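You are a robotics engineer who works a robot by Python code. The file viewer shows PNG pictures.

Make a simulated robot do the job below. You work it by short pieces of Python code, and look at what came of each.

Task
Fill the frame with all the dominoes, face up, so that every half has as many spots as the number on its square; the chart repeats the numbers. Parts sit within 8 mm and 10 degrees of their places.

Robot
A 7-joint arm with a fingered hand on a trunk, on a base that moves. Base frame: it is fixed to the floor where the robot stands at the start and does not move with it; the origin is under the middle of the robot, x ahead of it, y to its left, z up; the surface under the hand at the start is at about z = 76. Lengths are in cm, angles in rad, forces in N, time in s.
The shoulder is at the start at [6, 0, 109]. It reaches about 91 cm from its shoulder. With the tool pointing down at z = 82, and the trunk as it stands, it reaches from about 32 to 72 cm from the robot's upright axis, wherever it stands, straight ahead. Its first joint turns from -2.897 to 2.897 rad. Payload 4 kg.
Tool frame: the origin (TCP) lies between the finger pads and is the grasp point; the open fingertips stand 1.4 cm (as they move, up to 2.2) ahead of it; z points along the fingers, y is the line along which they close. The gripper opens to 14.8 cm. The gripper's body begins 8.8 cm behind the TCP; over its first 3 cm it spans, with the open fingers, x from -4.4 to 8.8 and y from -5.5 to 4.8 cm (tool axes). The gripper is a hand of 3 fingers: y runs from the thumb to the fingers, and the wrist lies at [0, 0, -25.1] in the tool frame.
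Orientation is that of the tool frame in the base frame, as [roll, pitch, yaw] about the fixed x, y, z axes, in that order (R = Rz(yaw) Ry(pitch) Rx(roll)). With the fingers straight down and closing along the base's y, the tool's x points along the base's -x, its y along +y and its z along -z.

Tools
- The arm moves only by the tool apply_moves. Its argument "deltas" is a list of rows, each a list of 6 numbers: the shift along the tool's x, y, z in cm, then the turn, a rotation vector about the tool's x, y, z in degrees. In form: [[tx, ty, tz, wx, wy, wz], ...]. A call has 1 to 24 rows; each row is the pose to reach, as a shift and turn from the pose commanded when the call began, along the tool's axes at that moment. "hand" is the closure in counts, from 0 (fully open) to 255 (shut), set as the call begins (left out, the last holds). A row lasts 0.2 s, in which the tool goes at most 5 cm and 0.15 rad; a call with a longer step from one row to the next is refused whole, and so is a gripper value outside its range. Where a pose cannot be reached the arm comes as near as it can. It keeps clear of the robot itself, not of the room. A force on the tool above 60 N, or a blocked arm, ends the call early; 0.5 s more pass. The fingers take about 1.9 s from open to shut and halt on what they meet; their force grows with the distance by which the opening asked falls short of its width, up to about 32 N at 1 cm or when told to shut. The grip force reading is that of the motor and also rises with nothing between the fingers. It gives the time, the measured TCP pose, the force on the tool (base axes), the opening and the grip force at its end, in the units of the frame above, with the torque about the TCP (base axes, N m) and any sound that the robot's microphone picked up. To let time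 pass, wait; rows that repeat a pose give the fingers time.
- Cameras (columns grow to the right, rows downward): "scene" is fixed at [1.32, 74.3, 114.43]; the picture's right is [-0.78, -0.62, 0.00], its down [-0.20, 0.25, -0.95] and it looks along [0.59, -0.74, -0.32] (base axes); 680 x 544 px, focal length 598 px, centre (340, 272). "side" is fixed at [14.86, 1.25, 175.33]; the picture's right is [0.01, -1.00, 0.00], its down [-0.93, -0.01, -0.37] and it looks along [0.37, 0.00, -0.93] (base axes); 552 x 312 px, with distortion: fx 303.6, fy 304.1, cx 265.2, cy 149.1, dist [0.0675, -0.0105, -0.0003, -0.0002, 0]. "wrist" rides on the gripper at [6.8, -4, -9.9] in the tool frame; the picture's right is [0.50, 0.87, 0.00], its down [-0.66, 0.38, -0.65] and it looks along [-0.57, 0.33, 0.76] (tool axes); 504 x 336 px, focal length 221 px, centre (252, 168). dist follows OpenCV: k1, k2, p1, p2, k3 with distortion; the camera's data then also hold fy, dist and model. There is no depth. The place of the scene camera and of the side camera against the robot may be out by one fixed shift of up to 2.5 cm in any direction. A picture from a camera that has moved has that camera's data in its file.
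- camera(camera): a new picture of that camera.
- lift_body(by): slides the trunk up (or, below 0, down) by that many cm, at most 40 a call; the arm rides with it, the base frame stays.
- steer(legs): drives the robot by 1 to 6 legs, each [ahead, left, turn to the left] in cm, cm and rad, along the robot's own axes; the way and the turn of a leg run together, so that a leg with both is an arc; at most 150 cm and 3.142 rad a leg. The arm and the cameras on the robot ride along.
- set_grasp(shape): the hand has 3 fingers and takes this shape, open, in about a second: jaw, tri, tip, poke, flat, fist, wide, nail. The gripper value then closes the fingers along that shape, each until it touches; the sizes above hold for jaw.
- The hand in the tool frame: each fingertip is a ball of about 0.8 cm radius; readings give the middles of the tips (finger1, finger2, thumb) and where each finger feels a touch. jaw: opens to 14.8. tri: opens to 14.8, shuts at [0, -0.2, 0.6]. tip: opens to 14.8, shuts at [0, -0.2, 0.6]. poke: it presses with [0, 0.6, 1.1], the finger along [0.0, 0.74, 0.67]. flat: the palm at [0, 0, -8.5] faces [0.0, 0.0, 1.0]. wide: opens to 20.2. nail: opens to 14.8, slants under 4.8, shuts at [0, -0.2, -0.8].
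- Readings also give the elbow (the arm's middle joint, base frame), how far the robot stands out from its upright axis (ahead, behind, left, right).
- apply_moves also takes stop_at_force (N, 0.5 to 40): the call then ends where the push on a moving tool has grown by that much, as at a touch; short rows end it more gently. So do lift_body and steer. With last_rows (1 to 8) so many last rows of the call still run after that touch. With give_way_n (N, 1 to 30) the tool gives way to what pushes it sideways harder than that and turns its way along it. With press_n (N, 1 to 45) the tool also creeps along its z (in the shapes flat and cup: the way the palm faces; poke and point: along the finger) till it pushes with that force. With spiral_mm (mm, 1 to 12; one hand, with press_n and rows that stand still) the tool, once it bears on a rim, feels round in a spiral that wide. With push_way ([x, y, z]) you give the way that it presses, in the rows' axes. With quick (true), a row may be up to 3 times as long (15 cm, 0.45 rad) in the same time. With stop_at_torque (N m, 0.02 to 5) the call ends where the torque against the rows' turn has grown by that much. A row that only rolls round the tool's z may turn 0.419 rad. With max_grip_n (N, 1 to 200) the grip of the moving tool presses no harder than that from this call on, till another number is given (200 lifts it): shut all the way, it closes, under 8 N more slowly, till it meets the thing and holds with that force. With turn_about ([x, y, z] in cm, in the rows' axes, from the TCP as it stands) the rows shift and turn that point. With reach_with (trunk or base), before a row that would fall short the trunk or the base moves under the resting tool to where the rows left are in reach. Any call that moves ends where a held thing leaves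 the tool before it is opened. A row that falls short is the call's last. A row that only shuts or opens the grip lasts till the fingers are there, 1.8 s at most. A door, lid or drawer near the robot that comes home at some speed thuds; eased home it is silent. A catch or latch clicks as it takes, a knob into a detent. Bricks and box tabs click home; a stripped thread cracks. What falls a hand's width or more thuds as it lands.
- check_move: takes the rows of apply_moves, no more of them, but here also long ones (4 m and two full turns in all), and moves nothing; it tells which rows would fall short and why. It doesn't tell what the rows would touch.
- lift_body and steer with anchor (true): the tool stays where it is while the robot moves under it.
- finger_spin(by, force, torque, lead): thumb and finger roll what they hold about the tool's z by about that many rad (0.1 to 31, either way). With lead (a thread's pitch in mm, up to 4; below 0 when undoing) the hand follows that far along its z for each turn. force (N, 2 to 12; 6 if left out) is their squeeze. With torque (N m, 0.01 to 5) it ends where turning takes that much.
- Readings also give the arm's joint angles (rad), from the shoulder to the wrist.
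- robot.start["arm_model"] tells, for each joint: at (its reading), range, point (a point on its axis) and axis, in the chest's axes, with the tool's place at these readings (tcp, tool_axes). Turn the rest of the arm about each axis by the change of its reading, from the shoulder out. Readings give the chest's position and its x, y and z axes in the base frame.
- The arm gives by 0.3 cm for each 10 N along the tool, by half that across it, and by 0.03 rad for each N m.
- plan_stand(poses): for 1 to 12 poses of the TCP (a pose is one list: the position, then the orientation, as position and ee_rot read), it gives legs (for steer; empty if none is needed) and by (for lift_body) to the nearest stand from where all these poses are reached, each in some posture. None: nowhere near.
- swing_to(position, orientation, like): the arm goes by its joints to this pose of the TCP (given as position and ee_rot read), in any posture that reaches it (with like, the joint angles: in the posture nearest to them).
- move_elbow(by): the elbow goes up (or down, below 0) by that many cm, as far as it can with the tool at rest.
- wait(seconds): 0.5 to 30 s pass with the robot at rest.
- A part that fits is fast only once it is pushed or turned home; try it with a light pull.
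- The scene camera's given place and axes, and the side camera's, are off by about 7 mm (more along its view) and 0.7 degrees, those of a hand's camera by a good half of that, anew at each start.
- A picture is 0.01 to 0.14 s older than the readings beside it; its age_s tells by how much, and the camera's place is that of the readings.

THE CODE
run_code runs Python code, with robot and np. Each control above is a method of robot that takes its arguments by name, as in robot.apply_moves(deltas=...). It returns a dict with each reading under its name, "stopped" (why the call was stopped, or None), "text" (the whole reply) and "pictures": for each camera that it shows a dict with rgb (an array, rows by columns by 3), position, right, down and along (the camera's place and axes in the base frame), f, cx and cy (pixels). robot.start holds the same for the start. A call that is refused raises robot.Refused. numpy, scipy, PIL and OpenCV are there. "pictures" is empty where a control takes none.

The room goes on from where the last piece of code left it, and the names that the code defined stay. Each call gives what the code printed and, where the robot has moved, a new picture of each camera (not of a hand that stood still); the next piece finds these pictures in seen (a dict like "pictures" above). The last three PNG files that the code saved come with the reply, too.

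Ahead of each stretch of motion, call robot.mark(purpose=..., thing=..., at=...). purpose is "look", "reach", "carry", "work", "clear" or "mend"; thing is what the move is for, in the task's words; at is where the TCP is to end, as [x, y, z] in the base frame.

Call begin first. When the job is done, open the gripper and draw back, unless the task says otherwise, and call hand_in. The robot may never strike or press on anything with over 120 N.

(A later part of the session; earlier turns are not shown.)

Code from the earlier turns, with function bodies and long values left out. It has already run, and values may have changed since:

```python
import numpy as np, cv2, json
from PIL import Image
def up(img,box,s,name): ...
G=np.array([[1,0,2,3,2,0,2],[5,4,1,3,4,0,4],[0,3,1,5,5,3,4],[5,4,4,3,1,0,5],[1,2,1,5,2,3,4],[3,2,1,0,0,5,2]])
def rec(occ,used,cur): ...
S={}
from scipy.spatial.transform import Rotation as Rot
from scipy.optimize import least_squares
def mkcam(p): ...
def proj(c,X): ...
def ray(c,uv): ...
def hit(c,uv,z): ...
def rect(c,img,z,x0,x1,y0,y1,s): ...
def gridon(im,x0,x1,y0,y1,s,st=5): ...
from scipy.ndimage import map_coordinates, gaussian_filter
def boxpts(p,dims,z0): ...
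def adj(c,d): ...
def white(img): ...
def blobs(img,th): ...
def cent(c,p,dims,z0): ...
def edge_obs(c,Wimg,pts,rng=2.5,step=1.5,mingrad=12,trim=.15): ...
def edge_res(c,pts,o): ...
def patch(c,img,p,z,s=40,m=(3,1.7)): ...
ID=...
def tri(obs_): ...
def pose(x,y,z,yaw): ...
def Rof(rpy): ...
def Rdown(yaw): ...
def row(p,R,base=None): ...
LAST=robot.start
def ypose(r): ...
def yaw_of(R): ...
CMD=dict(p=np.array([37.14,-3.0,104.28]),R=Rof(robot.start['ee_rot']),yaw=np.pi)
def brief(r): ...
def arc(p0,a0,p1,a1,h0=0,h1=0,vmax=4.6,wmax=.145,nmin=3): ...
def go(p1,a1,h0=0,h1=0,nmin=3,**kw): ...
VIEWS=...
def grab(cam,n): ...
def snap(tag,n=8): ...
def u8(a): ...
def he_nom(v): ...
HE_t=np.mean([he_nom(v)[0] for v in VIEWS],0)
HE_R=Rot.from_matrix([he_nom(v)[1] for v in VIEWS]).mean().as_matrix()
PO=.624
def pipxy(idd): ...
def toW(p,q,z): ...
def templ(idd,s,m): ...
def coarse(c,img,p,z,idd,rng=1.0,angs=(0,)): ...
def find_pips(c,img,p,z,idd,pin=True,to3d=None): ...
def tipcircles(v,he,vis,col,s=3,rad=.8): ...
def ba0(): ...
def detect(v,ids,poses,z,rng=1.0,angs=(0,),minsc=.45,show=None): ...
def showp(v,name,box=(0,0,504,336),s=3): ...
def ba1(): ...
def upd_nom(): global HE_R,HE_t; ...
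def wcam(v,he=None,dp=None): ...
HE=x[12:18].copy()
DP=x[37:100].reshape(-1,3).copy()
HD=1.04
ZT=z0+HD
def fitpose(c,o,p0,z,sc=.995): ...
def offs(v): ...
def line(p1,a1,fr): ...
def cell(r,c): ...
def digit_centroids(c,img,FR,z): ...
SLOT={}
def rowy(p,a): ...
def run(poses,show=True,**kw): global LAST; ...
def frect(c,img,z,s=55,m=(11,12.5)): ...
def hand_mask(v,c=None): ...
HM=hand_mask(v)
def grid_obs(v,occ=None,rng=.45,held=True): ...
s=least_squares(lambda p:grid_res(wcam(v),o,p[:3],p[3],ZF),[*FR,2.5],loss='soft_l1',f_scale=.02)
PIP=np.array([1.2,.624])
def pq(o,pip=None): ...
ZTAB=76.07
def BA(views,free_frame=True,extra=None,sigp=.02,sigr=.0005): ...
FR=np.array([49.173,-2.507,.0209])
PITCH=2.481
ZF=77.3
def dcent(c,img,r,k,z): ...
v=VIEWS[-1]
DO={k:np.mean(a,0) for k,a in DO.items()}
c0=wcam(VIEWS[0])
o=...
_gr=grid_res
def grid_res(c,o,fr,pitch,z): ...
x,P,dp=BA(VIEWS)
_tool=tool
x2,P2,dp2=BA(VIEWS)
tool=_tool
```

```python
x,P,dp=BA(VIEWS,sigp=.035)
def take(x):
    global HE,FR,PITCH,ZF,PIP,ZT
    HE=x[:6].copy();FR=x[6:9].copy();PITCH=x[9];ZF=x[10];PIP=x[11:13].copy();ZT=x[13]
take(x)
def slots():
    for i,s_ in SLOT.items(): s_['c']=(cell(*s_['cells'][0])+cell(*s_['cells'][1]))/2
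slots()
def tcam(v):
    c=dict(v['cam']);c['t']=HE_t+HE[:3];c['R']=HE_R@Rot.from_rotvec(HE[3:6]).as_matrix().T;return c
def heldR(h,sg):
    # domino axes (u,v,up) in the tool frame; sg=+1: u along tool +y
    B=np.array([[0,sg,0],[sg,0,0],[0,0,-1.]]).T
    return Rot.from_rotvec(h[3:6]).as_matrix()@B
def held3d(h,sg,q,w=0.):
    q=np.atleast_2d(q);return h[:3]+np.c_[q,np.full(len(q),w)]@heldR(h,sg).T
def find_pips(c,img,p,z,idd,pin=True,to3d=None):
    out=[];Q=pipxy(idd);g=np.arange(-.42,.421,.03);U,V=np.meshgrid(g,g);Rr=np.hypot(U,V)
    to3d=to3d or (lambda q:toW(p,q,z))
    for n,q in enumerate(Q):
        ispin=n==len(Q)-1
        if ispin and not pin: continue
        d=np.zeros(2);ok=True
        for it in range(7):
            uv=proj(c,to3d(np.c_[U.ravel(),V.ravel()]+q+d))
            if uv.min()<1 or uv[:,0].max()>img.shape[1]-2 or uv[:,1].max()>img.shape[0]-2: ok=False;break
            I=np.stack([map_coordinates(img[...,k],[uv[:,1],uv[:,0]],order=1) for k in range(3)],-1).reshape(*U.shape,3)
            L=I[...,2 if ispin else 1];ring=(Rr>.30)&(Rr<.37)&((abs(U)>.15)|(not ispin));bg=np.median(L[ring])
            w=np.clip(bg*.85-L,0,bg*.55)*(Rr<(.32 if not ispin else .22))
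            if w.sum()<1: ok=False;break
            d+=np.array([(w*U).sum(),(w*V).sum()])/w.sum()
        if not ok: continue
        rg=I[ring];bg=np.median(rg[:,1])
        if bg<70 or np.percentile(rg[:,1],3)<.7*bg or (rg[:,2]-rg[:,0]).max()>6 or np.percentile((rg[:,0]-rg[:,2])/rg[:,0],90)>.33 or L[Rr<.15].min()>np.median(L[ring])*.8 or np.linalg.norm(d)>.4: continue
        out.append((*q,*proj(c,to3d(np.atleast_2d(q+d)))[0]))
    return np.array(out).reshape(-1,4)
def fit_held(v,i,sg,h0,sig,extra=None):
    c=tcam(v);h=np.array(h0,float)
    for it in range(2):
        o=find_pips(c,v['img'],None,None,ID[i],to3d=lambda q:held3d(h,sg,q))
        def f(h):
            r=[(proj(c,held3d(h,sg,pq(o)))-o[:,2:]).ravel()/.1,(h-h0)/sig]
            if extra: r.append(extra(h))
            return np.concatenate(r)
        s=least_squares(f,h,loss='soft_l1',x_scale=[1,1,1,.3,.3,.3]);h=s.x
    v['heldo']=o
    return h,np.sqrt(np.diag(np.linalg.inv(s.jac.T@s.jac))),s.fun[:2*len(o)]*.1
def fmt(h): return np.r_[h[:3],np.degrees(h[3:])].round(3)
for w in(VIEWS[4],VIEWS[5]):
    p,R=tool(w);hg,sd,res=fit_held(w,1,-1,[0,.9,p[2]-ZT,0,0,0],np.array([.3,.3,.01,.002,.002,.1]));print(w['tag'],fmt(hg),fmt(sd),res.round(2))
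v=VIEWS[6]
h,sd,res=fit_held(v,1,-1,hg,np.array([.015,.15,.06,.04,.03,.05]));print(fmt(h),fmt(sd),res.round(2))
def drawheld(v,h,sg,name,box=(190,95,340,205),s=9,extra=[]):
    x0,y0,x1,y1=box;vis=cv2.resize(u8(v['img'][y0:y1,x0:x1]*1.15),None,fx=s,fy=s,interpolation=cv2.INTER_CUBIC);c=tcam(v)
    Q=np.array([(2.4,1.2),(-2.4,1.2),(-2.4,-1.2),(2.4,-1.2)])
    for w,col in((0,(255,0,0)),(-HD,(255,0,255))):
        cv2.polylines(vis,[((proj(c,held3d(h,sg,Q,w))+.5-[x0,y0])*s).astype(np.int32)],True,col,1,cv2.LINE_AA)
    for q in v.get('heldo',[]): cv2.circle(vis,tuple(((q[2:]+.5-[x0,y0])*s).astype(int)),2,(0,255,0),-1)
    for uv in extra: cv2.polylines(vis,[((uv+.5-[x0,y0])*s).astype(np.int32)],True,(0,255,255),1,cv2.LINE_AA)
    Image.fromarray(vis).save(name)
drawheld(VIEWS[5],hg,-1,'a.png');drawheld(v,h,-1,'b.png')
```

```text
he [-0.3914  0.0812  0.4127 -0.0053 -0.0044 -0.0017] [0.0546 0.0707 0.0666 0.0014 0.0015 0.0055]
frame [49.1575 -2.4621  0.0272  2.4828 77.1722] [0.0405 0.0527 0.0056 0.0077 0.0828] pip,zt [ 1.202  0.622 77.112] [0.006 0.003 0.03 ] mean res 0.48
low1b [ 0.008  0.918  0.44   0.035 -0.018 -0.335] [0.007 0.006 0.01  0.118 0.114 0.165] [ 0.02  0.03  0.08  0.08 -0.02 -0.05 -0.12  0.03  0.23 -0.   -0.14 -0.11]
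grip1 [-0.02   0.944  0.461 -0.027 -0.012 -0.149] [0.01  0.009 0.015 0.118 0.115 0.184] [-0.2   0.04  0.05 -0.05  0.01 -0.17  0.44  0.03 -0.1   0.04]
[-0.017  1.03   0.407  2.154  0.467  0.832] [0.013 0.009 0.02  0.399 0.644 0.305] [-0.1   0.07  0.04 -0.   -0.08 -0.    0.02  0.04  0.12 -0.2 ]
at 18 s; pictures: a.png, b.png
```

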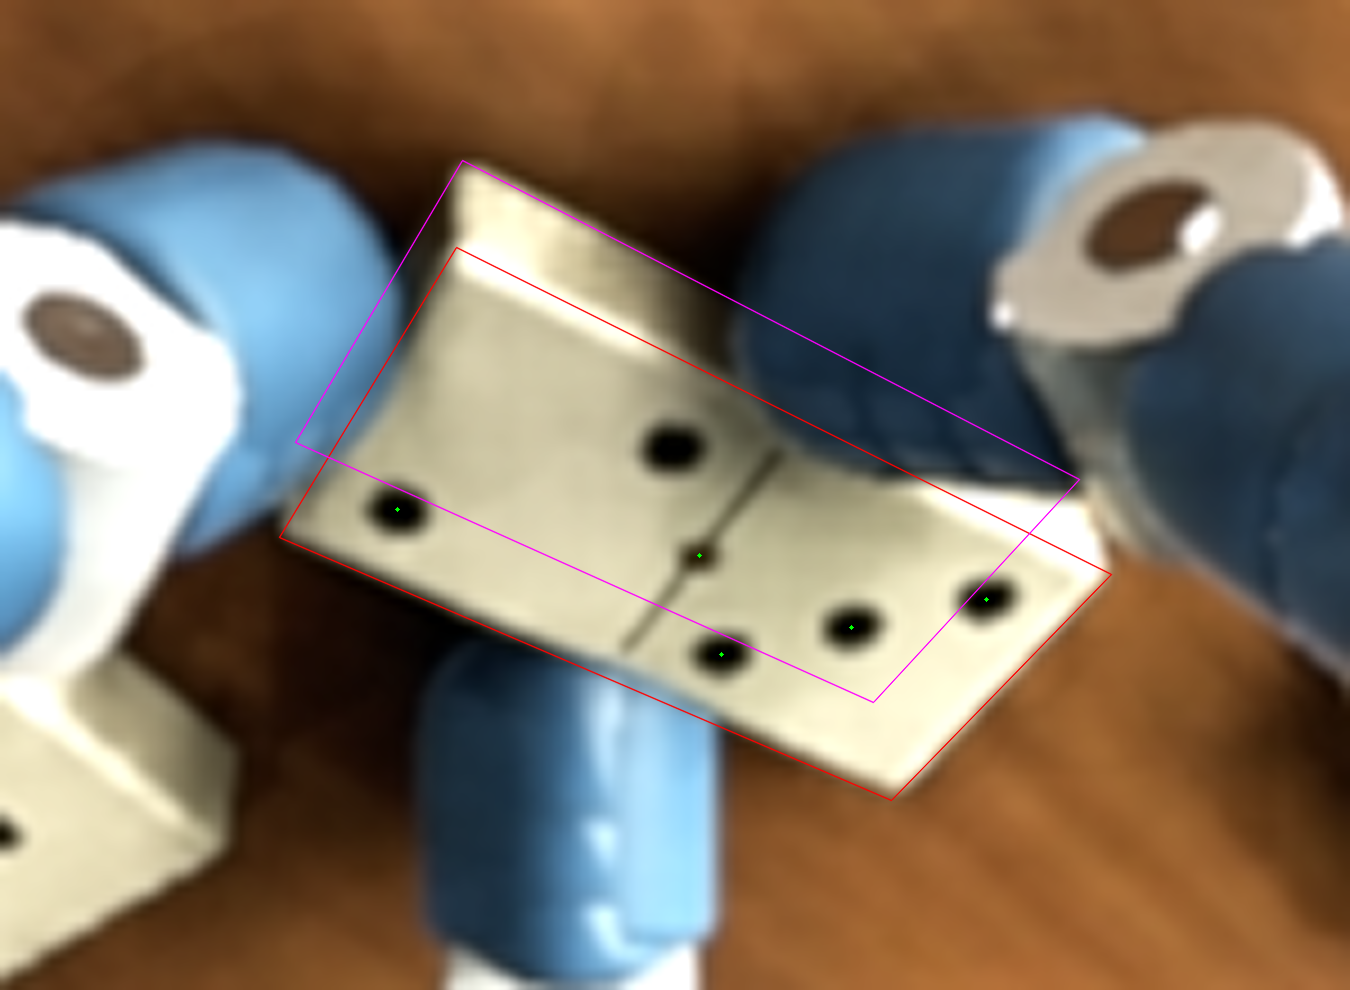

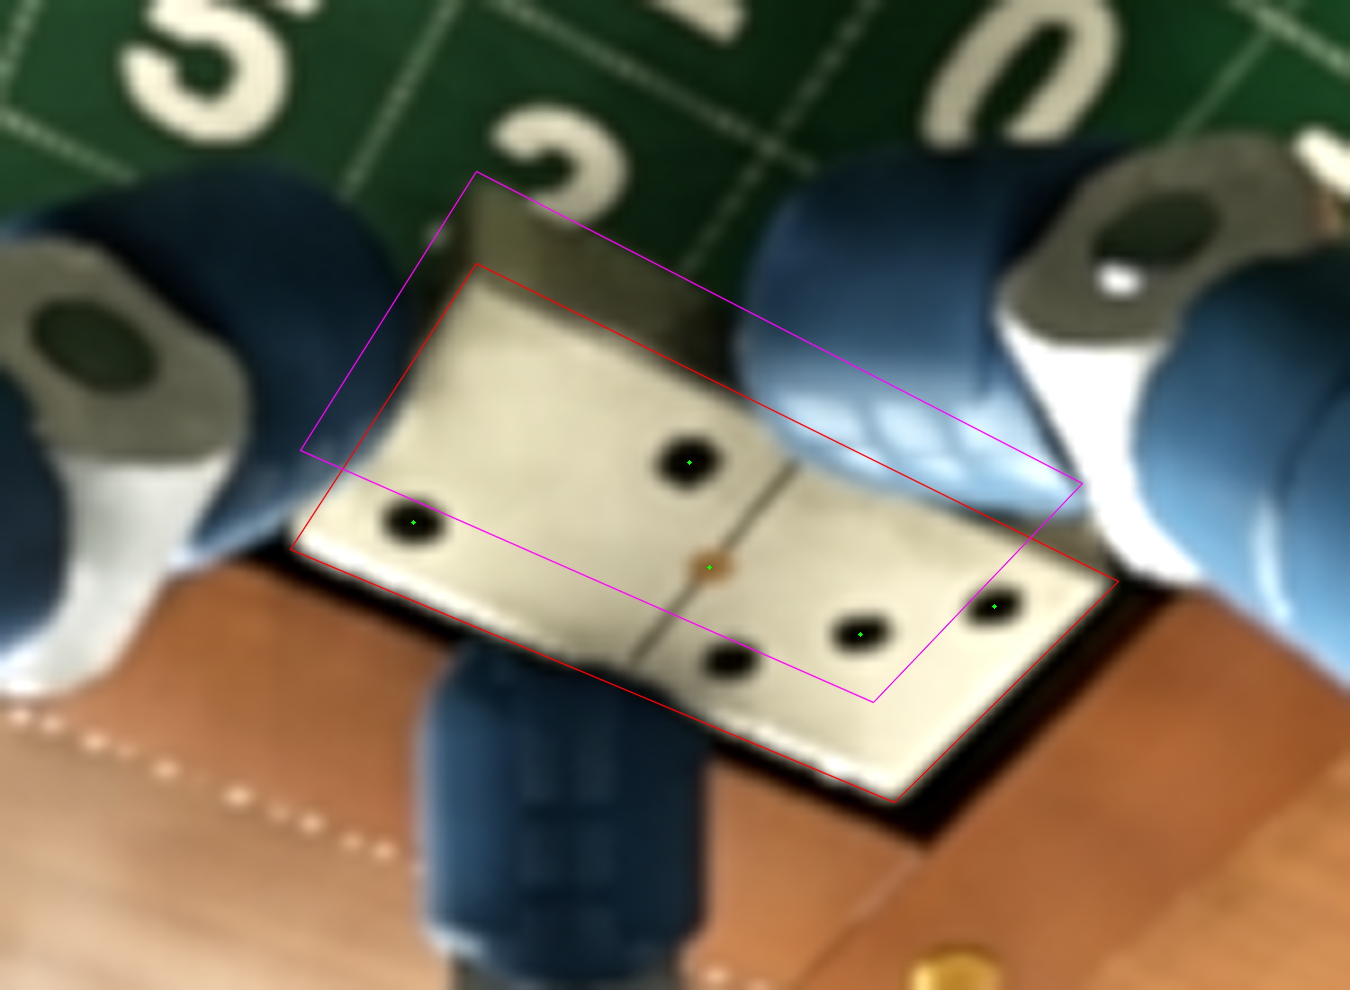

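```python
HD=1.08
PLACED={}   # i -> pose in frame coordinates (x,y,angle of +u)
def f2w(fr,q): return np.r_[toW(fr,q[:2],0)[0,:2],fr[2]+q[2]]
def w2f(fr,p):
    d=np.array(p[:2])-fr[:2];c,s=np.cos(fr[2]),np.sin(fr[2]);return np.array([d[0]*c+d[1]*s,-d[0]*s+d[1]*c,wrap(p[2]-fr[2])])
def wrap(a): return (a+np.pi)%(2*np.pi)-np.pi
def locate(v,held=True,verbose=True):
    """6-dof correction of the tool pose against the frame from grid lines and placed dominoes"""
    occ=[boxpts(f2w(FR,q),[5.0,2.6,HD+.05],ZF) for q in PLACED.values()]
    v['dig']=grid_obs(v,occ=occ,held=held);o=v['dig']
    PP={200+i:f2w(FR,q) for i,q in PLACED.items()}
    pp=detect(v,list(PP),PP,ZF+HD,rng=.4,minsc=.25)
    def f(dp):
        c=wcam(v,None,dp);r=[dp/([.08]*3+[.0012]*2+[.004])]
        if len(o): r.append(grid_res(c,o,FR,PITCH,ZF)/.008)
        for i,q in pp.items(): r.append((proj(c,toW(PP[i],pq(q),ZF+HD))-q[:,2:]).ravel()/.3)
        return np.concatenate(r)
    s=least_squares(f,np.zeros(6),loss='soft_l1',x_scale=[1]*3+[.05]*3);dp=s.x
    p,R=tool(v);v['dp']=dp;v['pv']=p+dp[:3];v['Rv']=Rot.from_rotvec(dp[3:]).as_matrix()@R;v['ppl']=pp
    if verbose: print('grid',len(o),'pips',{i-200:len(q) for i,q in pp.items()},'dp',dp.round(3),'res',np.abs(s.fun[6:]).mean().round(2) if len(s.fun)>6 else None)
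def held_in_frame(v,h,sg):
    """bottom-face centre and heading of the held domino in frame coordinates, lowest and highest corner above the floor"""
    W=v['pv']+held3d(h,sg,[(0,0),(1,0),(2.4,1.2),(-2.4,1.2),(-2.4,-1.2),(2.4,-1.2)],-HD)@v['Rv'].T
    top=v['pv']+v['Rv']@h[:3];d=W[1]-W[0]
    return w2f(FR,[*(.75*W[0,:2]+.25*top[:2]),np.arctan2(d[1],d[0])]),W[2:,2].min()-ZF,W[2:,2].max()-ZF
def correction(v,h,sg,goal,zlow):
    """commanded pose that brings the held domino to goal with its lowest corner zlow above the floor"""
    q,lo,hi=held_in_frame(v,h,sg);da=wrap(goal[2]-q[2]);w=f2w(FR,q)[:2];g=f2w(FR,goal)[:2];arm=w-v['pv'][:2]
    c,s=np.cos(da),np.sin(da);newp=g-np.array([c*arm[0]-s*arm[1],s*arm[0]+c*arm[1]])
    d=np.r_[newp-v['pv'][:2],zlow-lo];return CMD['p']+d,CMD['yaw']+da,d
locate(v);print(held_in_frame(v,h,-1))
goal=np.r_[SLOT[1]['c'],SLOT[1]['ang']];t,a,d=correction(v,h,-1,goal,-.05);print(goal,d,t,a)
robot.mark(purpose='carry',thing='domino 3-2',at=[float(q) for q in v['pv']+d])
r=run(line(t,a,[.25,.5,.7,.82,.9,.95,1]),stop_at_force=2.5)
v=snap('setS');locate(v);h2,sd,res=fit_held(v,1,-1,h,np.array([.015,.15,.06,.04,.03,.05]));print(fmt(h2),res.round(2))
q,lo,hi=held_in_frame(v,h2,-1);print(q-goal,lo,hi,v['pv'],tool(v)[0]);drawheld(v,h2,-1,'a.png')
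```

```text
grid 19 pips {} dp [-0.005 -0.004 -0.007  0.     0.     0.   ] res 0.44
(array([-3.93362339, -3.89431209,  1.54637051]), np.float64(1.8849387735915428), np.float64(2.1098915387069326))
[-3.72426039 -3.72426039  1.57079633] [ 0.18041151  0.17519261 -1.93493877] [45.59503333 -5.24731681 79.06506123] 0.047938603602251995
{'stopped': None, 'time_s': 19.6, 'position': [45.41, -5.3, 79.0], 'ee_rot': [-3.139, 0.0, 0.043], 'contact_force': [0.4, -0.9, 0.1], 'grip_width': 2.78, 'grasp_force': 4.9, 'fingertips': [[1.8, 0.96, 0.62], [-1.78, 1.06, 0.65], [-0.01, -2.01, 0.5]]}
['touch: [[1.19, 1.05, 0.58], [-1.2, 0.94, 0.6], [0.02, -1.42, 0.5]]', 'joint angles: [-0.382, 0.805, -0.621, 2.068, 0.909, 0.565, 0.625]', "joints allow a turn about the tool's z of: [2.618, -5.411]"]
grid 19 pips {} dp [ 0.001 -0.069 -0.061 -0.001 -0.    -0.002] res 0.56
[ 0.007  1.033  0.402  2.17  -0.234  0.367] [-0.14  0.11 -0.01  0.09  0.32 -0.21 -0.02 -0.03  0.04  0.12 -0.03 -0.12]
[-0.02989231 -0.06199241  0.006578  ] 0.19450027916734314 0.40479621160673673 [45.46304428 -5.35282319 78.95723934] [45.46214377 -5.28421911 79.01815478]
at 20 s; pictures: scene, wrist, side, a.png
```

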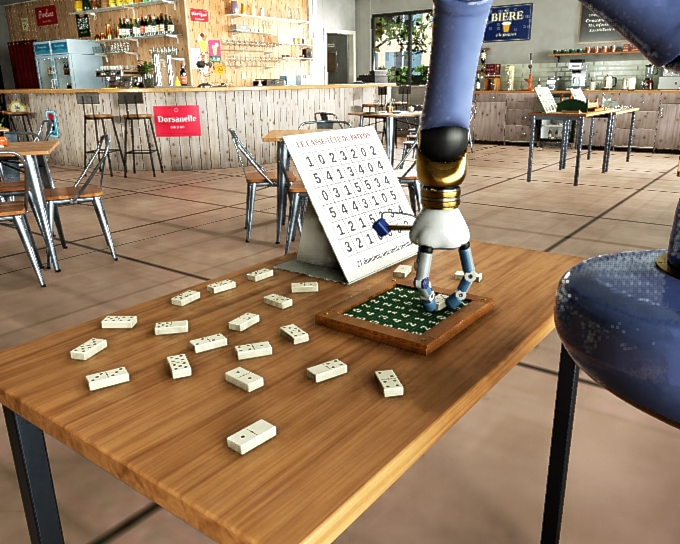

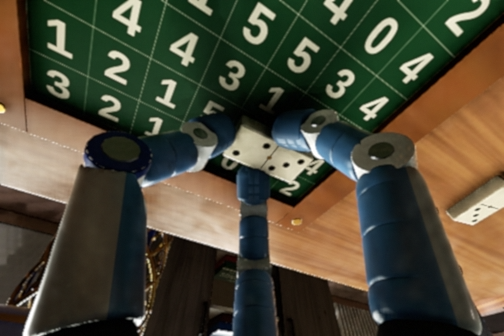

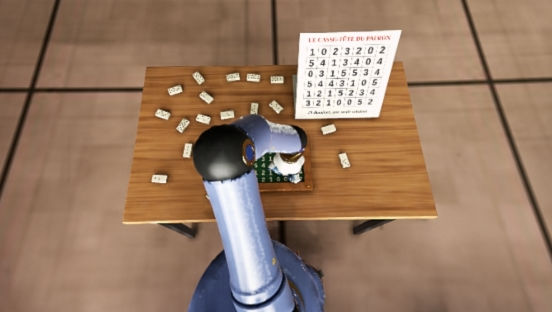

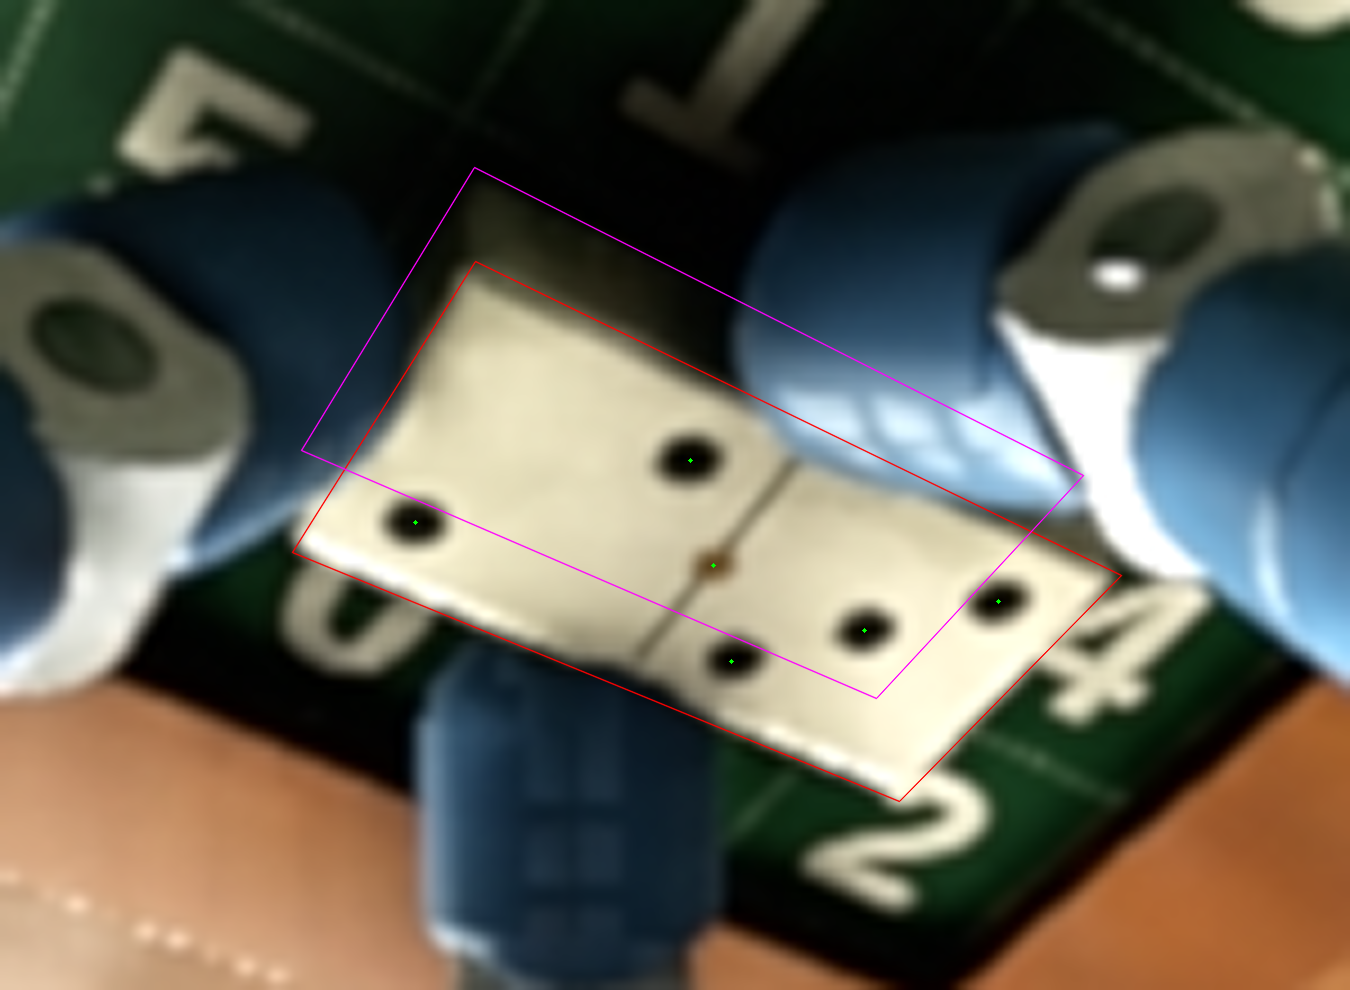

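```python
def snap(tag,n=8,verbose=True):
    rs=[];ps=[]
    for k in range(n+12):
        r=robot.camera(camera='wrist');rs.append(r['pictures']['wrist']);ps.append(np.array(rs[-1]['position']))
        if len(ps)>=n and np.ptp(ps[-n:],axis=0).max()<.025: break
    if verbose and (len(ps)>n or np.ptp(ps,axis=0).max()>0): print('settle',len(ps),(np.array(ps)-ps[-1])[:4].round(2).tolist())
    img=np.mean([q['rgb'].astype(np.float32) for q in rs[-n:]],axis=0);p,R=ypose(LAST)
    v=dict(p=p,R=R,img=img,cam=mkcam(rs[-1]),tips=np.array(LAST['fingertips']),tag=tag,cmd=dict(CMD));VIEWS.append(v);return v
h=h2;t,a,d=correction(v,h,-1,goal,-.08);print(d)
r=run(line(t,a,[.4,.7,.9,1,1]),stop_at_force=2.5)
v=snap('setS2');locate(v);h2,sd,res=fit_held(v,1,-1,h,np.array([.015,.15,.06,.04,.03,.05]));print(fmt(h2),res.round(2))
q,lo,hi=held_in_frame(v,h2,-1);print(q-goal,lo,hi,v['pv'],tool(v)[0],CMD['p'])
```

```text
[ 0.03475135  0.06305191 -0.27450028]
{'stopped': "stopped in row 5: the force on the tool changed by as much as was asked; the commanded pose now lies on the row's line, as far along as the tool got", 'time_s': 21.2, 'position': [45.42, -5.34, 78.63], 'ee_rot': [-3.139, 0.0, 0.043], 'contact_force': [-0.7, 0.2, 1.7], 'grip_width': 2.64, 'grasp_force': 5.2, 'fingertips': [[1.8, 0.96, 0.62], [-1.78, 1.06, 0.65], [-0.01, -2.01, 0.5]]}
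['touch: [[1.25, 0.98, 0.61], [-1.26, 1.02, 0.63], [-0.02, -1.44, 0.52]]', 'joint angles: [-0.377, 0.812, -0.614, 2.063, 0.915, 0.562, 0.623]', "joints allow a turn about the tool's z of: [2.618, -5.411]", "stopped in row 5: the force on the tool changed by as much as was asked; the commanded pose now lies on the row's line, as far along as the tool got"]
grid 19 pips {} dp [-0.126 -0.085 -0.022  0.     0.    -0.002] res 0.57
[ 0.01   1.011  0.381  0.19  -0.47   0.107] [-0.12  0.09  0.01  0.06  0.35 -0.24  0.04 -0.06 -0.02  0.11 -0.05 -0.05]
[ 0.06033474 -0.00342861  0.01102029] -0.007746108801470086 0.040839253735924785 [45.55095827 -5.28486273 78.6527469 ] [45.67681599 -5.20005583 78.67508788] [45.42 -5.34 78.63]
at 21 s; pictures: scene, wrist, side
```

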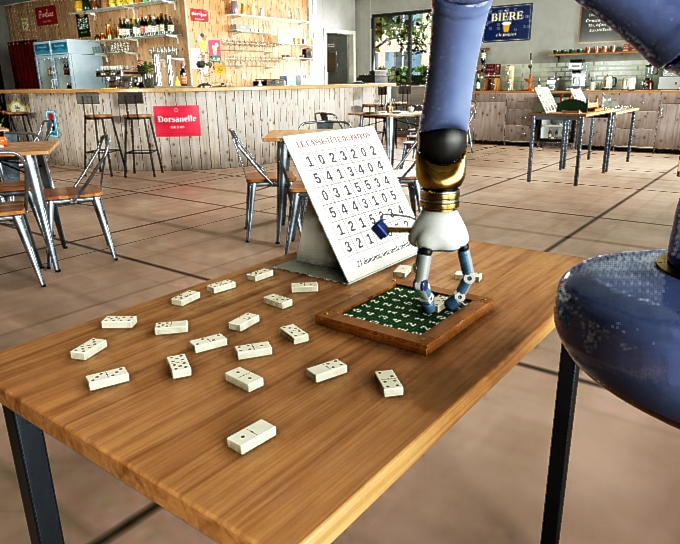

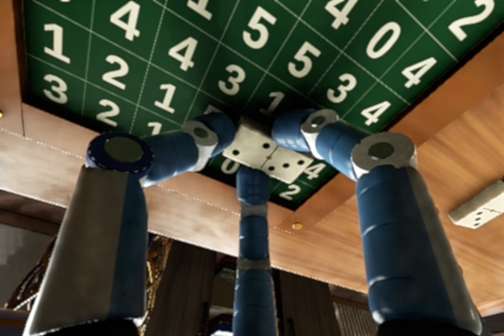

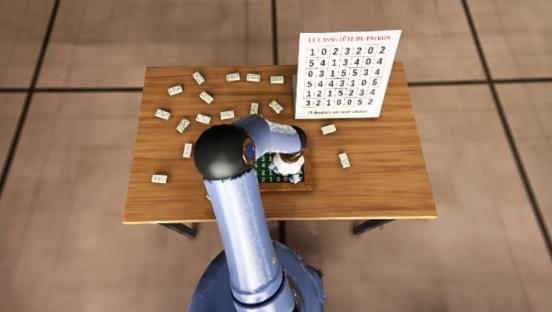

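```python
CMD.update(p=v['pv'].copy(),yaw=yaw_of(v['Rv']),R=Rdown(yaw_of(v['Rv'])))
def tool(v):
    R=v['cam']['R'].T@HE_R;p=v['cam']['t']-R@HE_t
    return (p+v['p'])/2,Rot.from_matrix([R,v['R']]).mean().as_matrix()
def still(n=1): return [(CMD['p'].copy(),CMD['yaw'])]*n
robot.mark(purpose='clear',thing='domino 3-2',at=[float(q) for q in CMD['p']])
r=run(still(),hand=178)
def measure_placed(v,i,guess):
    c=wcam(v,None,v['dp']);sc,p=coarse(c,v['img'],f2w(FR,guess),ZF+HD,ID[i],rng=.5);o=find_pips(c,v['img'],p,ZF+HD,ID[i])
    s=least_squares(lambda p:(proj(c,toW(p,pq(o),ZF+HD))-o[:,2:]).ravel(),p,loss='soft_l1',f_scale=.2)
    return w2f(FR,s.x),o,np.abs(s.fun).max()
v=snap('relS');locate(v);q,o,e=measure_placed(v,1,goal);print(q-goal,len(o),e,v['pv']-CMD['p'])
PLACED[1]=q;v['pips']={201:o}
for w in VIEWS[7:9]: w['pips']={}
x,P,dp=BA(VIEWS,sigp=.04,sigr=.001);print(dp.round(3))
```

```text
{'stopped': None, 'time_s': 22.7, 'position': [45.44, -5.35, 78.65], 'ee_rot': [-3.139, -0.002, 0.043], 'contact_force': [0.6, -0.8, 1.1], 'grip_width': 4.89, 'grasp_force': 0.1, 'fingertips': [[2.88, 1.72, 0.64], [-3.0, 1.65, 0.54], [0.03, -3.05, 0.61]]}
['mean force: [-0.07, -0.12, 1.13]', 'touch: [[2.77, 1.73, 1.47], -, -]', 'joint angles: [-0.379, 0.812, -0.614, 2.065, 0.915, 0.56, 0.623]', "joints allow a turn about the tool's z of: [2.618, -5.411]"]
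grid 19 pips {} dp [ 0.007 -0.017 -0.001  0.     0.    -0.003] res 0.59
[ 0.06436652 -0.03058697  0.01725505] 6 0.07982244566662189 [ 0.02517042 -0.01108684  0.01661866]
he [-0.4078  0.1584  0.4108 -0.0046 -0.0036  0.0025] [0.0532 0.0636 0.0469 0.0012 0.0014 0.0051]
frame [49.122  -2.4724  0.0252  2.478  77.1956] [0.0389 0.0493 0.0051 0.0068 0.0449] pip,zt [ 1.201  0.622 77.121] [0.005 0.003 0.03 ] mean res 0.47
[[ 0.013  0.001  0.002  0.    -0.    -0.   ]
 [ 0.016  0.001  0.027 -0.     0.     0.   ]
 [-0.004 -0.022 -0.004  0.     0.    -0.   ]
 [ 0.012 -0.021 -0.     0.    -0.     0.   ]
 [-0.035  0.014 -0.004  0.     0.    -0.   ]
 [-0.014  0.021 -0.02  -0.    -0.     0.   ]
 [ 0.019 -0.026  0.024 -0.    -0.     0.002]
 [ 0.003 -0.02  -0.045 -0.    -0.    -0.   ]
 [-0.02   0.023  0.006  0.     0.    -0.   ]
 [-0.017  0.02   0.001  0.     0.    -0.   ]]
at 23 s; pictures: scene, wrist, side
```

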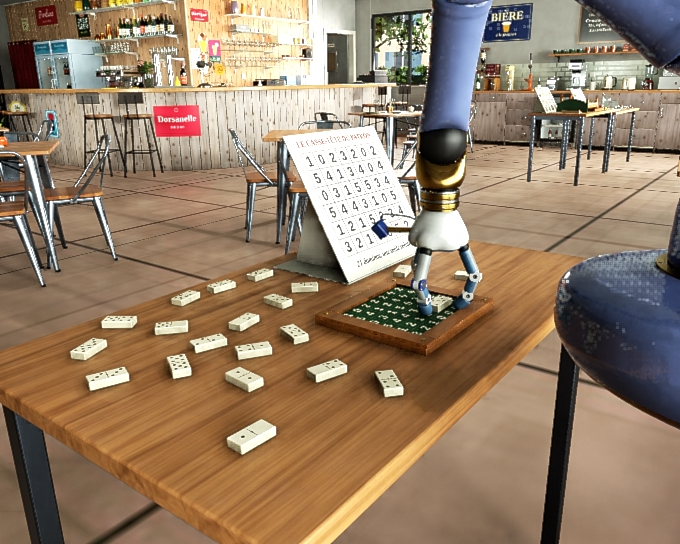

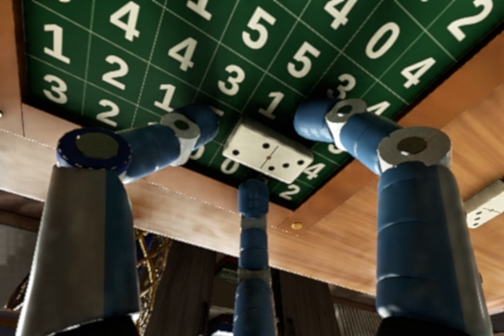

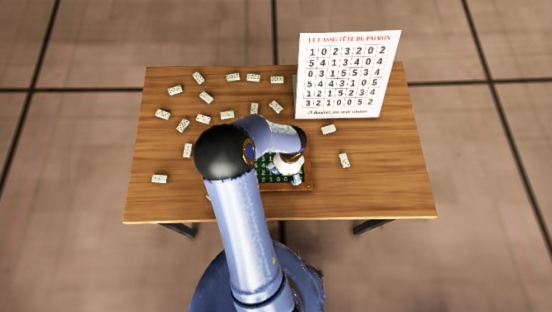

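```python
take(x);slots();HD=1.08;PLACED[1]=w2f(FR,P[201]);print(PLACED[1]-np.r_[SLOT[1]['c'],SLOT[1]['ang']])
def mk(polys,dil=5):
    m=np.zeros((336,504),np.uint8)
    for p in polys: cv2.fillPoly(m,[(np.array(p)/3).round().astype(np.int32)],1)
    return cv2.dilate(m,np.ones((dil,dil),np.uint8))
MCL=mk([[(75,1008),(240,497),(252,450),(290,400),(380,392),(420,410),(545,388),(560,365),(640,338),(690,345),(708,385),(700,425),(640,470),(610,505),(560,520),(430,562),(440,640),(432,960),(470,1008)],
 [(1440,1008),(1440,980),(1255,510),(1250,440),(1215,402),(1110,402),(1020,368),(1000,332),(850,335),(818,370),(825,430),(870,452),(950,475),(1065,542),(1110,960),(1120,1008)],
 [(698,1008),(718,620),(710,590),(712,520),(740,500),(800,515),(808,600),(803,620),(830,1008)],[(722,325),(930,430),(950,480),(872,565),(655,470)]])
MOP=mk([[(62,1008),(148,497),(160,430),(210,385),(310,378),(340,398),(475,372),(475,340),(560,305),(620,312),(662,370),(645,405),(600,440),(555,495),(380,552),(408,600),(425,950),(410,1008)],
 [(1470,1008),(1350,500),(1340,420),(1300,382),(1200,380),(1090,340),(1085,305),(1000,295),(890,305),(860,360),(890,415),(985,440),(1115,525),(1115,930),(1140,1008)],
 [(700,1008),(720,640),(715,550),(740,518),(790,518),(810,550),(808,640),(832,1008)]],7)
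def grid_obs(v,occ=None,rng=.33,held=True):
    c=wcam(v);img=v['img'];m=(MCL if held else MOP).copy()
    for pts in occ or []:
        if ((pts-c['t'])@c['R'][2]).min()>1: cv2.fillConvexPoly(m,cv2.convexHull(proj(c,pts).round().astype(np.int32)),1)
    # the near rim hides a strip of the floor
    out=[];ts=np.arange(-rng,rng+.001,.015);al=np.linspace(-.5,.5,31)
    segs=[(0,k-2,j-3+e) for k in range(5) for j in range(7) for e in(-.22,.22)]+[(1,k-2.5,j-2.5+e) for k in range(6) for j in range(6) for e in(-.22,.22)]
    for ax,n,j in segs:
        A,T=np.meshgrid(al+j*PITCH,ts+n*PITCH);Q=np.c_[T.ravel(),A.ravel()] if ax==0 else np.c_[A.ravel(),T.ravel()]
        W=toW(FR,Q,ZF)
        if ((W-c['t'])@c['R'][2]).min()<1: continue
        Wr=W+(c['t']-W)*(.55/(c['t'][2]-ZF));qr=(Wr[:,:2]-FR[:2])@np.array([[np.cos(FR[2]),-np.sin(FR[2])],[np.sin(FR[2]),np.cos(FR[2])]])
        if abs(qr[:,0]).max()>3*PITCH-.05 or abs(qr[:,1]).max()>3.5*PITCH-.05: continue
        uv=proj(c,W)
        if uv.min()<1 or uv[:,0].max()>502 or uv[:,1].max()>334: continue
        if m[uv[:,1].round().astype(int),uv[:,0].round().astype(int)].any(): continue
        L=map_coordinates(img[...,0],[uv[:,1],uv[:,0]],order=1).reshape(A.shape);pr=L.mean(1)
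        pk=[k for k in range(9,len(ts)-9) if pr[k]==pr[k-9:k+10].max() and pr[k]-max(pr[k-9],pr[k+9])>5 and np.percentile(L[k],30)>np.percentile(L,15)+3]
        if not pk: continue
        k=min(pk,key=lambda k:abs(ts[k]));w=np.clip(pr[k-9:k+10]-max(pr[k-9],pr[k+9]),0,None);t_=(w*ts[k-9:k+10]).sum()/w.sum()
        q=(n*PITCH+t_,j*PITCH) if ax==0 else (j*PITCH,n*PITCH+t_)
        out.append((ax,n,*proj(c,toW(FR,q,ZF))[0]))
    return np.array(out).reshape(-1,4)
def nm(i): return 'domino %d-%d'%ID[i]
def fl(p): return [float(q) for q in p]
def pick_pose(i,sg,ref):
    a=DP[i,2]+(0 if sg>0 else np.pi)+np.pi/2;a=ref+wrap(a-ref)
    return DP[i,:2]-.92*np.array([np.sin(a),-np.cos(a)]),a
def travel(p1,a1,up,h0,h1,**kw):
    p0=CMD['p'].copy();a0=CMD['yaw'];ps=[]
    if up>0:
        ps=[(p0+[0,0,up*.35],a0),(p0+[0,0,up],a0)]
    ps+=arc(p0+[0,0,up],a0,p1,a1,h0,h1)
    while len(ps)>24:
        r=run(ps[:24],show=False,**kw);ps=ps[24:]
        if r['stopped']: return r
    return run(ps,show=False,**kw)
CUR={}
def see_target(v,i,rng=1.0,angs=(-4,-2,0,2,4)):
    c=wcam(v);sc,p=coarse(c,v['img'],DP[i],ZT,ID[i],rng=rng,angs=angs);o=find_pips(c,v['img'],p,ZT,ID[i])
    if len(o)<2: return p,sc,o,9
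    s=least_squares(lambda p:(proj(c,toW(p,pq(o),ZT))-o[:,2:]).ravel(),p,loss='soft_l1',f_scale=.2)
    return s.x,sc,o,np.abs(s.fun).max()
def reach(i,sg,ref,up=1.6,hand=176):
    xy,a=pick_pose(i,sg,np.radians(ref));CUR.clear();CUR.update(i=i,sg=sg)
    robot.mark(purpose='reach',thing=nm(i),at=fl([*xy,79.8]))
    r=travel(np.r_[xy,79.8],a,up,3,4.5,hand=hand)
    v=snap('hover%d'%i);p,sc,o,e=see_target(v,i)
    print('hover',nm(i),'score %.2f'%sc,'pips',len(o),'of',sum(ID[i])+1,'err %.2f'%e,'shift',(p-DP[i]).round(3),'track',(tool(v)[0]-CMD['p']).round(2),'tips',r['fingertips'],'q',r['joint angles'])
    ok=sc>.6 and e<1 and r['stopped'] is None
    if ok: DP[i]=p;v['pips']={i:o}
    CUR['v']=v;return ok
ok=reach(17,1,86);showp(CUR['v'],'a.png')
```

```text
[ 0.05076184 -0.04177503  0.01766748]
hover domino 3-1 score 0.91 pips 5 of 5 err 0.13 shift [-0.001  0.069  0.007] track [-0.02  0.08  0.15] tips [[2.71, 1.54, 0.58], [-2.72, 1.48, 0.58], [0.09, -3.17, 0.57]] q [-0.25, 1.244, -0.387, 0.853, 0.415, 1.101, -0.012]
at 26 s; pictures: scene, wrist, side, a.png
```

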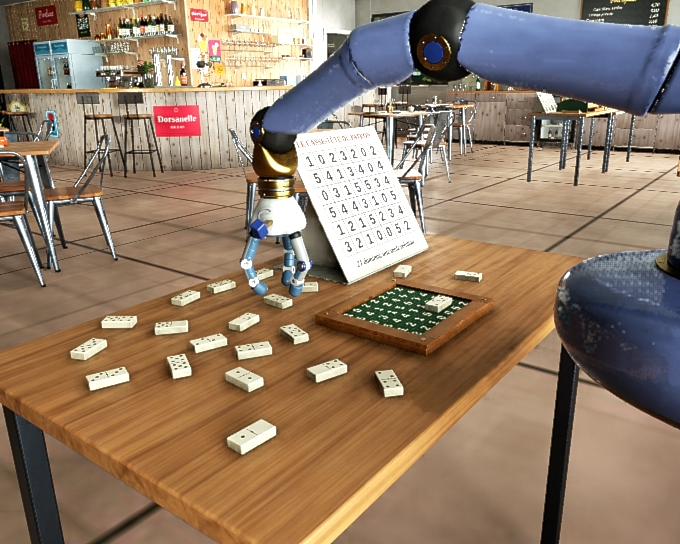

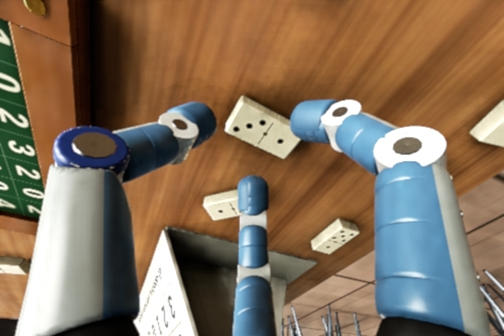

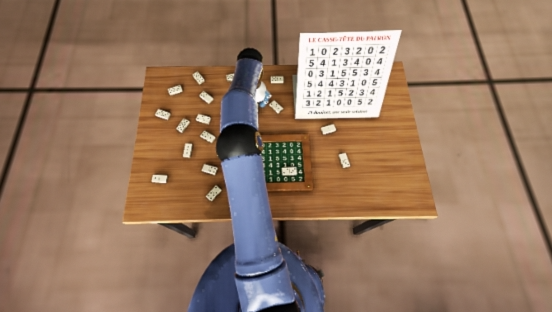

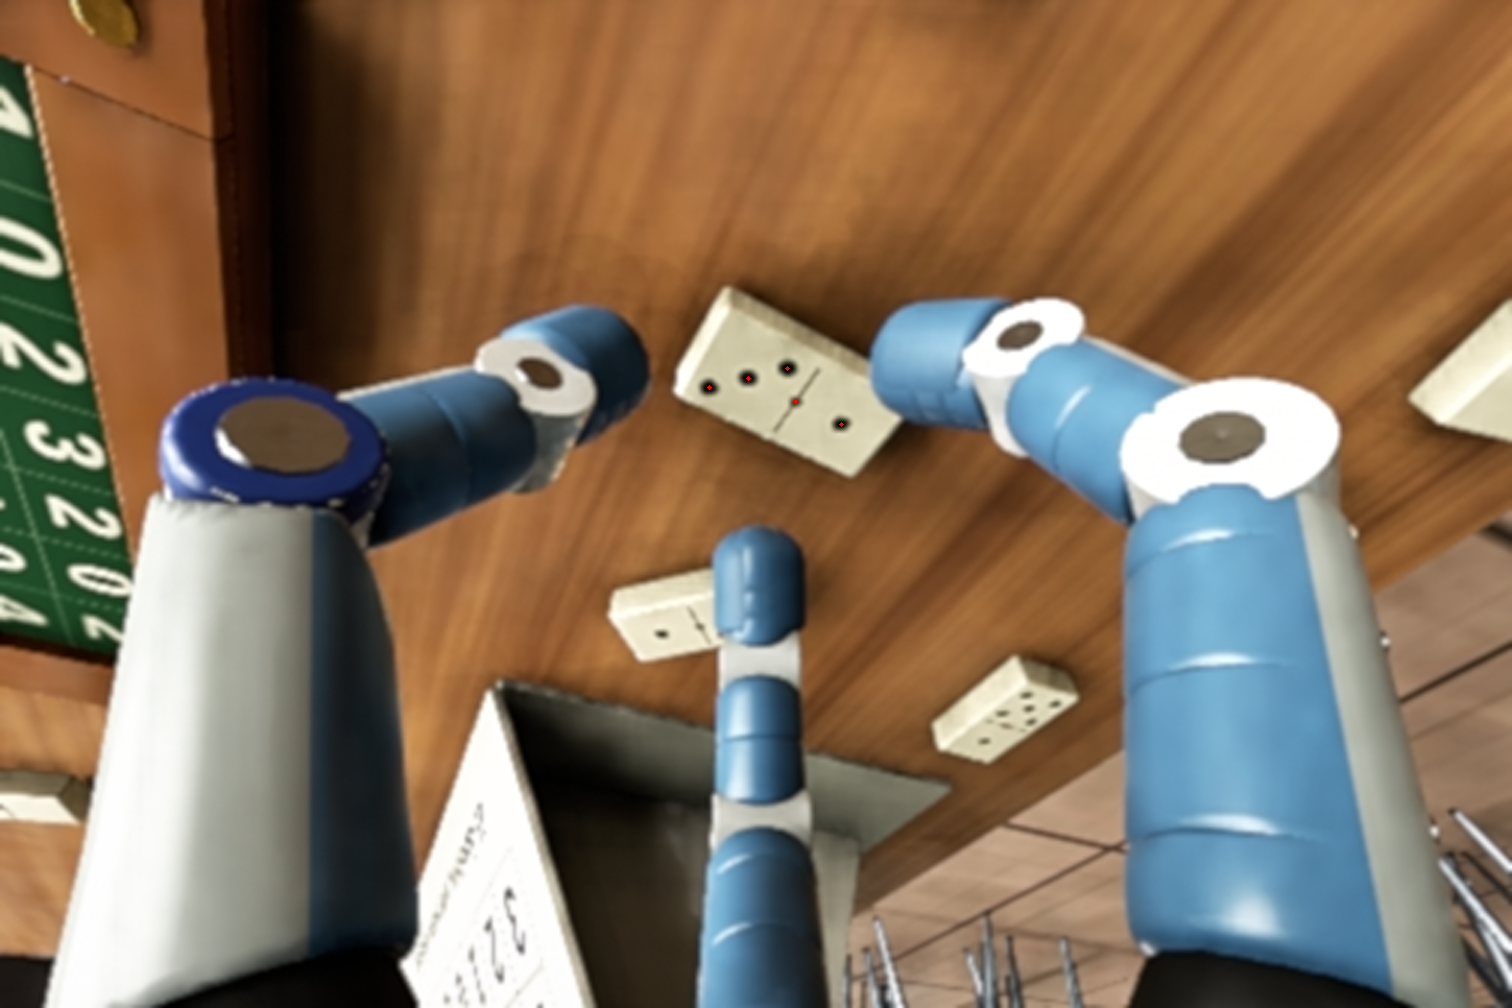

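```python
GZ=.68
def flat_fit(v,h0=None,zs=.04):
    i,sg=CUR['i'],CUR['sg'];p,R=tool(v)
    if h0 is None:
        h0=np.r_[R.T@(np.r_[DP[i,:2],ZT]-p),0,0,-wrap(DP[i,2]+(0 if sg>0 else np.pi)+np.pi/2-yaw_of(R))]
    h0=np.array(h0,float);h0[2]=p[2]-ZT;up_=R.T@[0,0,-1.];h0[3]=-up_[1];h0[4]=up_[0]
    return fit_held(v,i,sg,h0,np.array([.3,.3,zs,.002,.002,.1]))
def to_grasp(v,h,gz):
    R=tool(v)[1];c,s=np.cos(h[5]),np.sin(h[5]);d=R@np.array([h[0]+.92*s,h[1]-.92*c,0]);d[2]=-(h[2]-gz)
    return d,-h[5]
def descend(gz=None):
    gz=gz or GZ;i=CUR['i'];v=CUR['v'];h,sd,res=flat_fit(v);d,da=to_grasp(v,h,gz)
    trk=(v['p'][2]+tool(v)[0][2])/2-CMD['p'][2]
    robot.mark(purpose='reach',thing=nm(i),at=fl(tool(v)[0]+d))
    r=run(line(CMD['p']+d,CMD['yaw']+da,[.3,.65,.9,1]),show=False)
    v=snap('low%d'%i);h,sd,res=flat_fit(v);CUR.update(v=v,h=h)
    print('low',fmt(h),'n',len(v['heldo']),'res %.2f'%np.abs(res).max(),'z by reading %.2f'%(tool(v)[0][2]-ZT),'track',(tool(v)[0]-CMD['p']).round(2),'F',r['contact_force'],r.get('touch'))
    return len(v['heldo'])>=min(2,sum(ID[i])+1) and np.abs(res).max()<1
def trim(gz=None):
    gz=gz or GZ;v=CUR['v'];d,da=to_grasp(v,CUR['h'],gz)
    r=run(line(CMD['p']+d,CMD['yaw']+da,[.6,1]),show=False)
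    v=snap('low%d'%CUR['i']);h,sd,res=flat_fit(v);CUR.update(v=v,h=h);print('trimmed',fmt(h))
def close(F=3):
    r=run(still(),hand=255,max_grip_n=F,show=False)
    v=snap('grip%d'%CUR['i']);h0=CUR['h'].copy()
    h,sd,res=fit_held(v,CUR['i'],CUR['sg'],h0,np.array([.2,.2,.02,.004,.004,.1]));CUR.update(v=v,h=h,hg=h)
    print('grip',fmt(h),'res %.2f'%np.abs(res).max(),'w',r['grip_width'],'f',r['grasp_force'],'tips',r['fingertips'],'touch',r.get('touch'),'mean F',r.get('mean force'),'t',r['time_s'])
    return r
ok=descend()
h=CUR['h']
if ok and abs(h[2]-GZ)<.07 and abs(h[0])<.1 and abs(h[1]-.92)<.12:
    close();drawheld(CUR['v'],CUR['h'],CUR['sg'],'a.png')
```

```text
low [ 0.04   1.013  0.519  0.063 -0.113  0.122] n 5 res 0.17 z by reading 0.44 track [-0.02  0.04 -0.07] F [-0.4, 0.1, 1.1] None
at 27 s; pictures: scene, wrist, side
```

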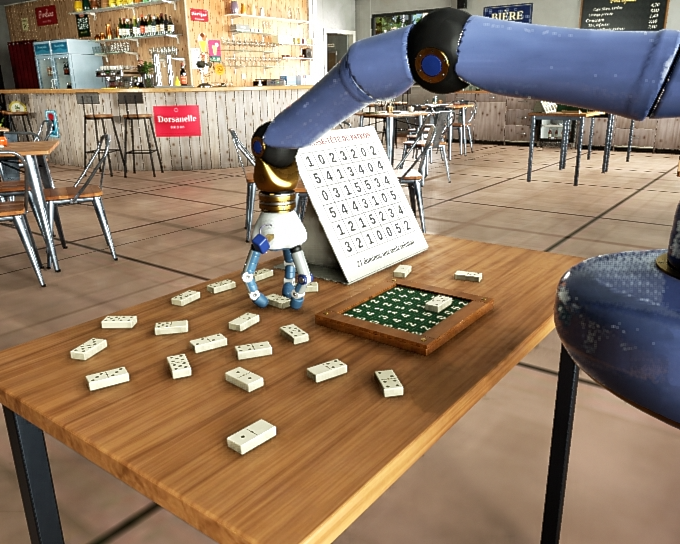

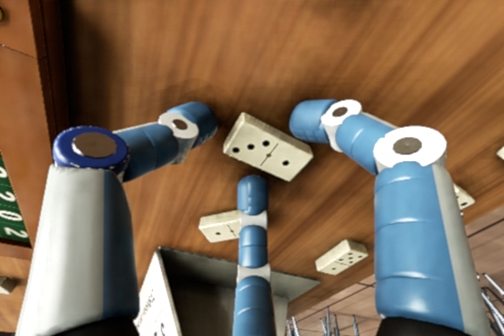

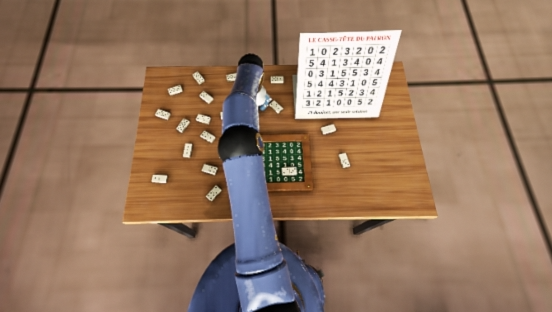

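```python
trim();h=CUR['h']
if abs(h[2]-GZ)<.08:
    close();drawheld(CUR['v'],CUR['h'],CUR['sg'],'a.png')
print(tool(CUR['v'])[0]-CMD['p'])
```

```text
trimmed [ 0.033  0.967  0.74   0.19  -0.153  0.187]
grip [ 0.012  0.948  0.741  0.251 -0.161  0.217] res 0.12 w 2.59 f 3.6 tips [[1.78, 1.03, 0.62], [-1.74, 1.0, 0.68], [-0.03, -2.17, 0.54]] touch [[1.15, 1.02, 0.85], [-1.22, 1.08, 0.82], [-0.06, -1.52, 0.81]] mean F [-0.22, 0.03, 0.55] t 29.2
[-0.13880765  0.12686372  0.01474888]
at 29 s; pictures: scene, wrist, side, a.png
```

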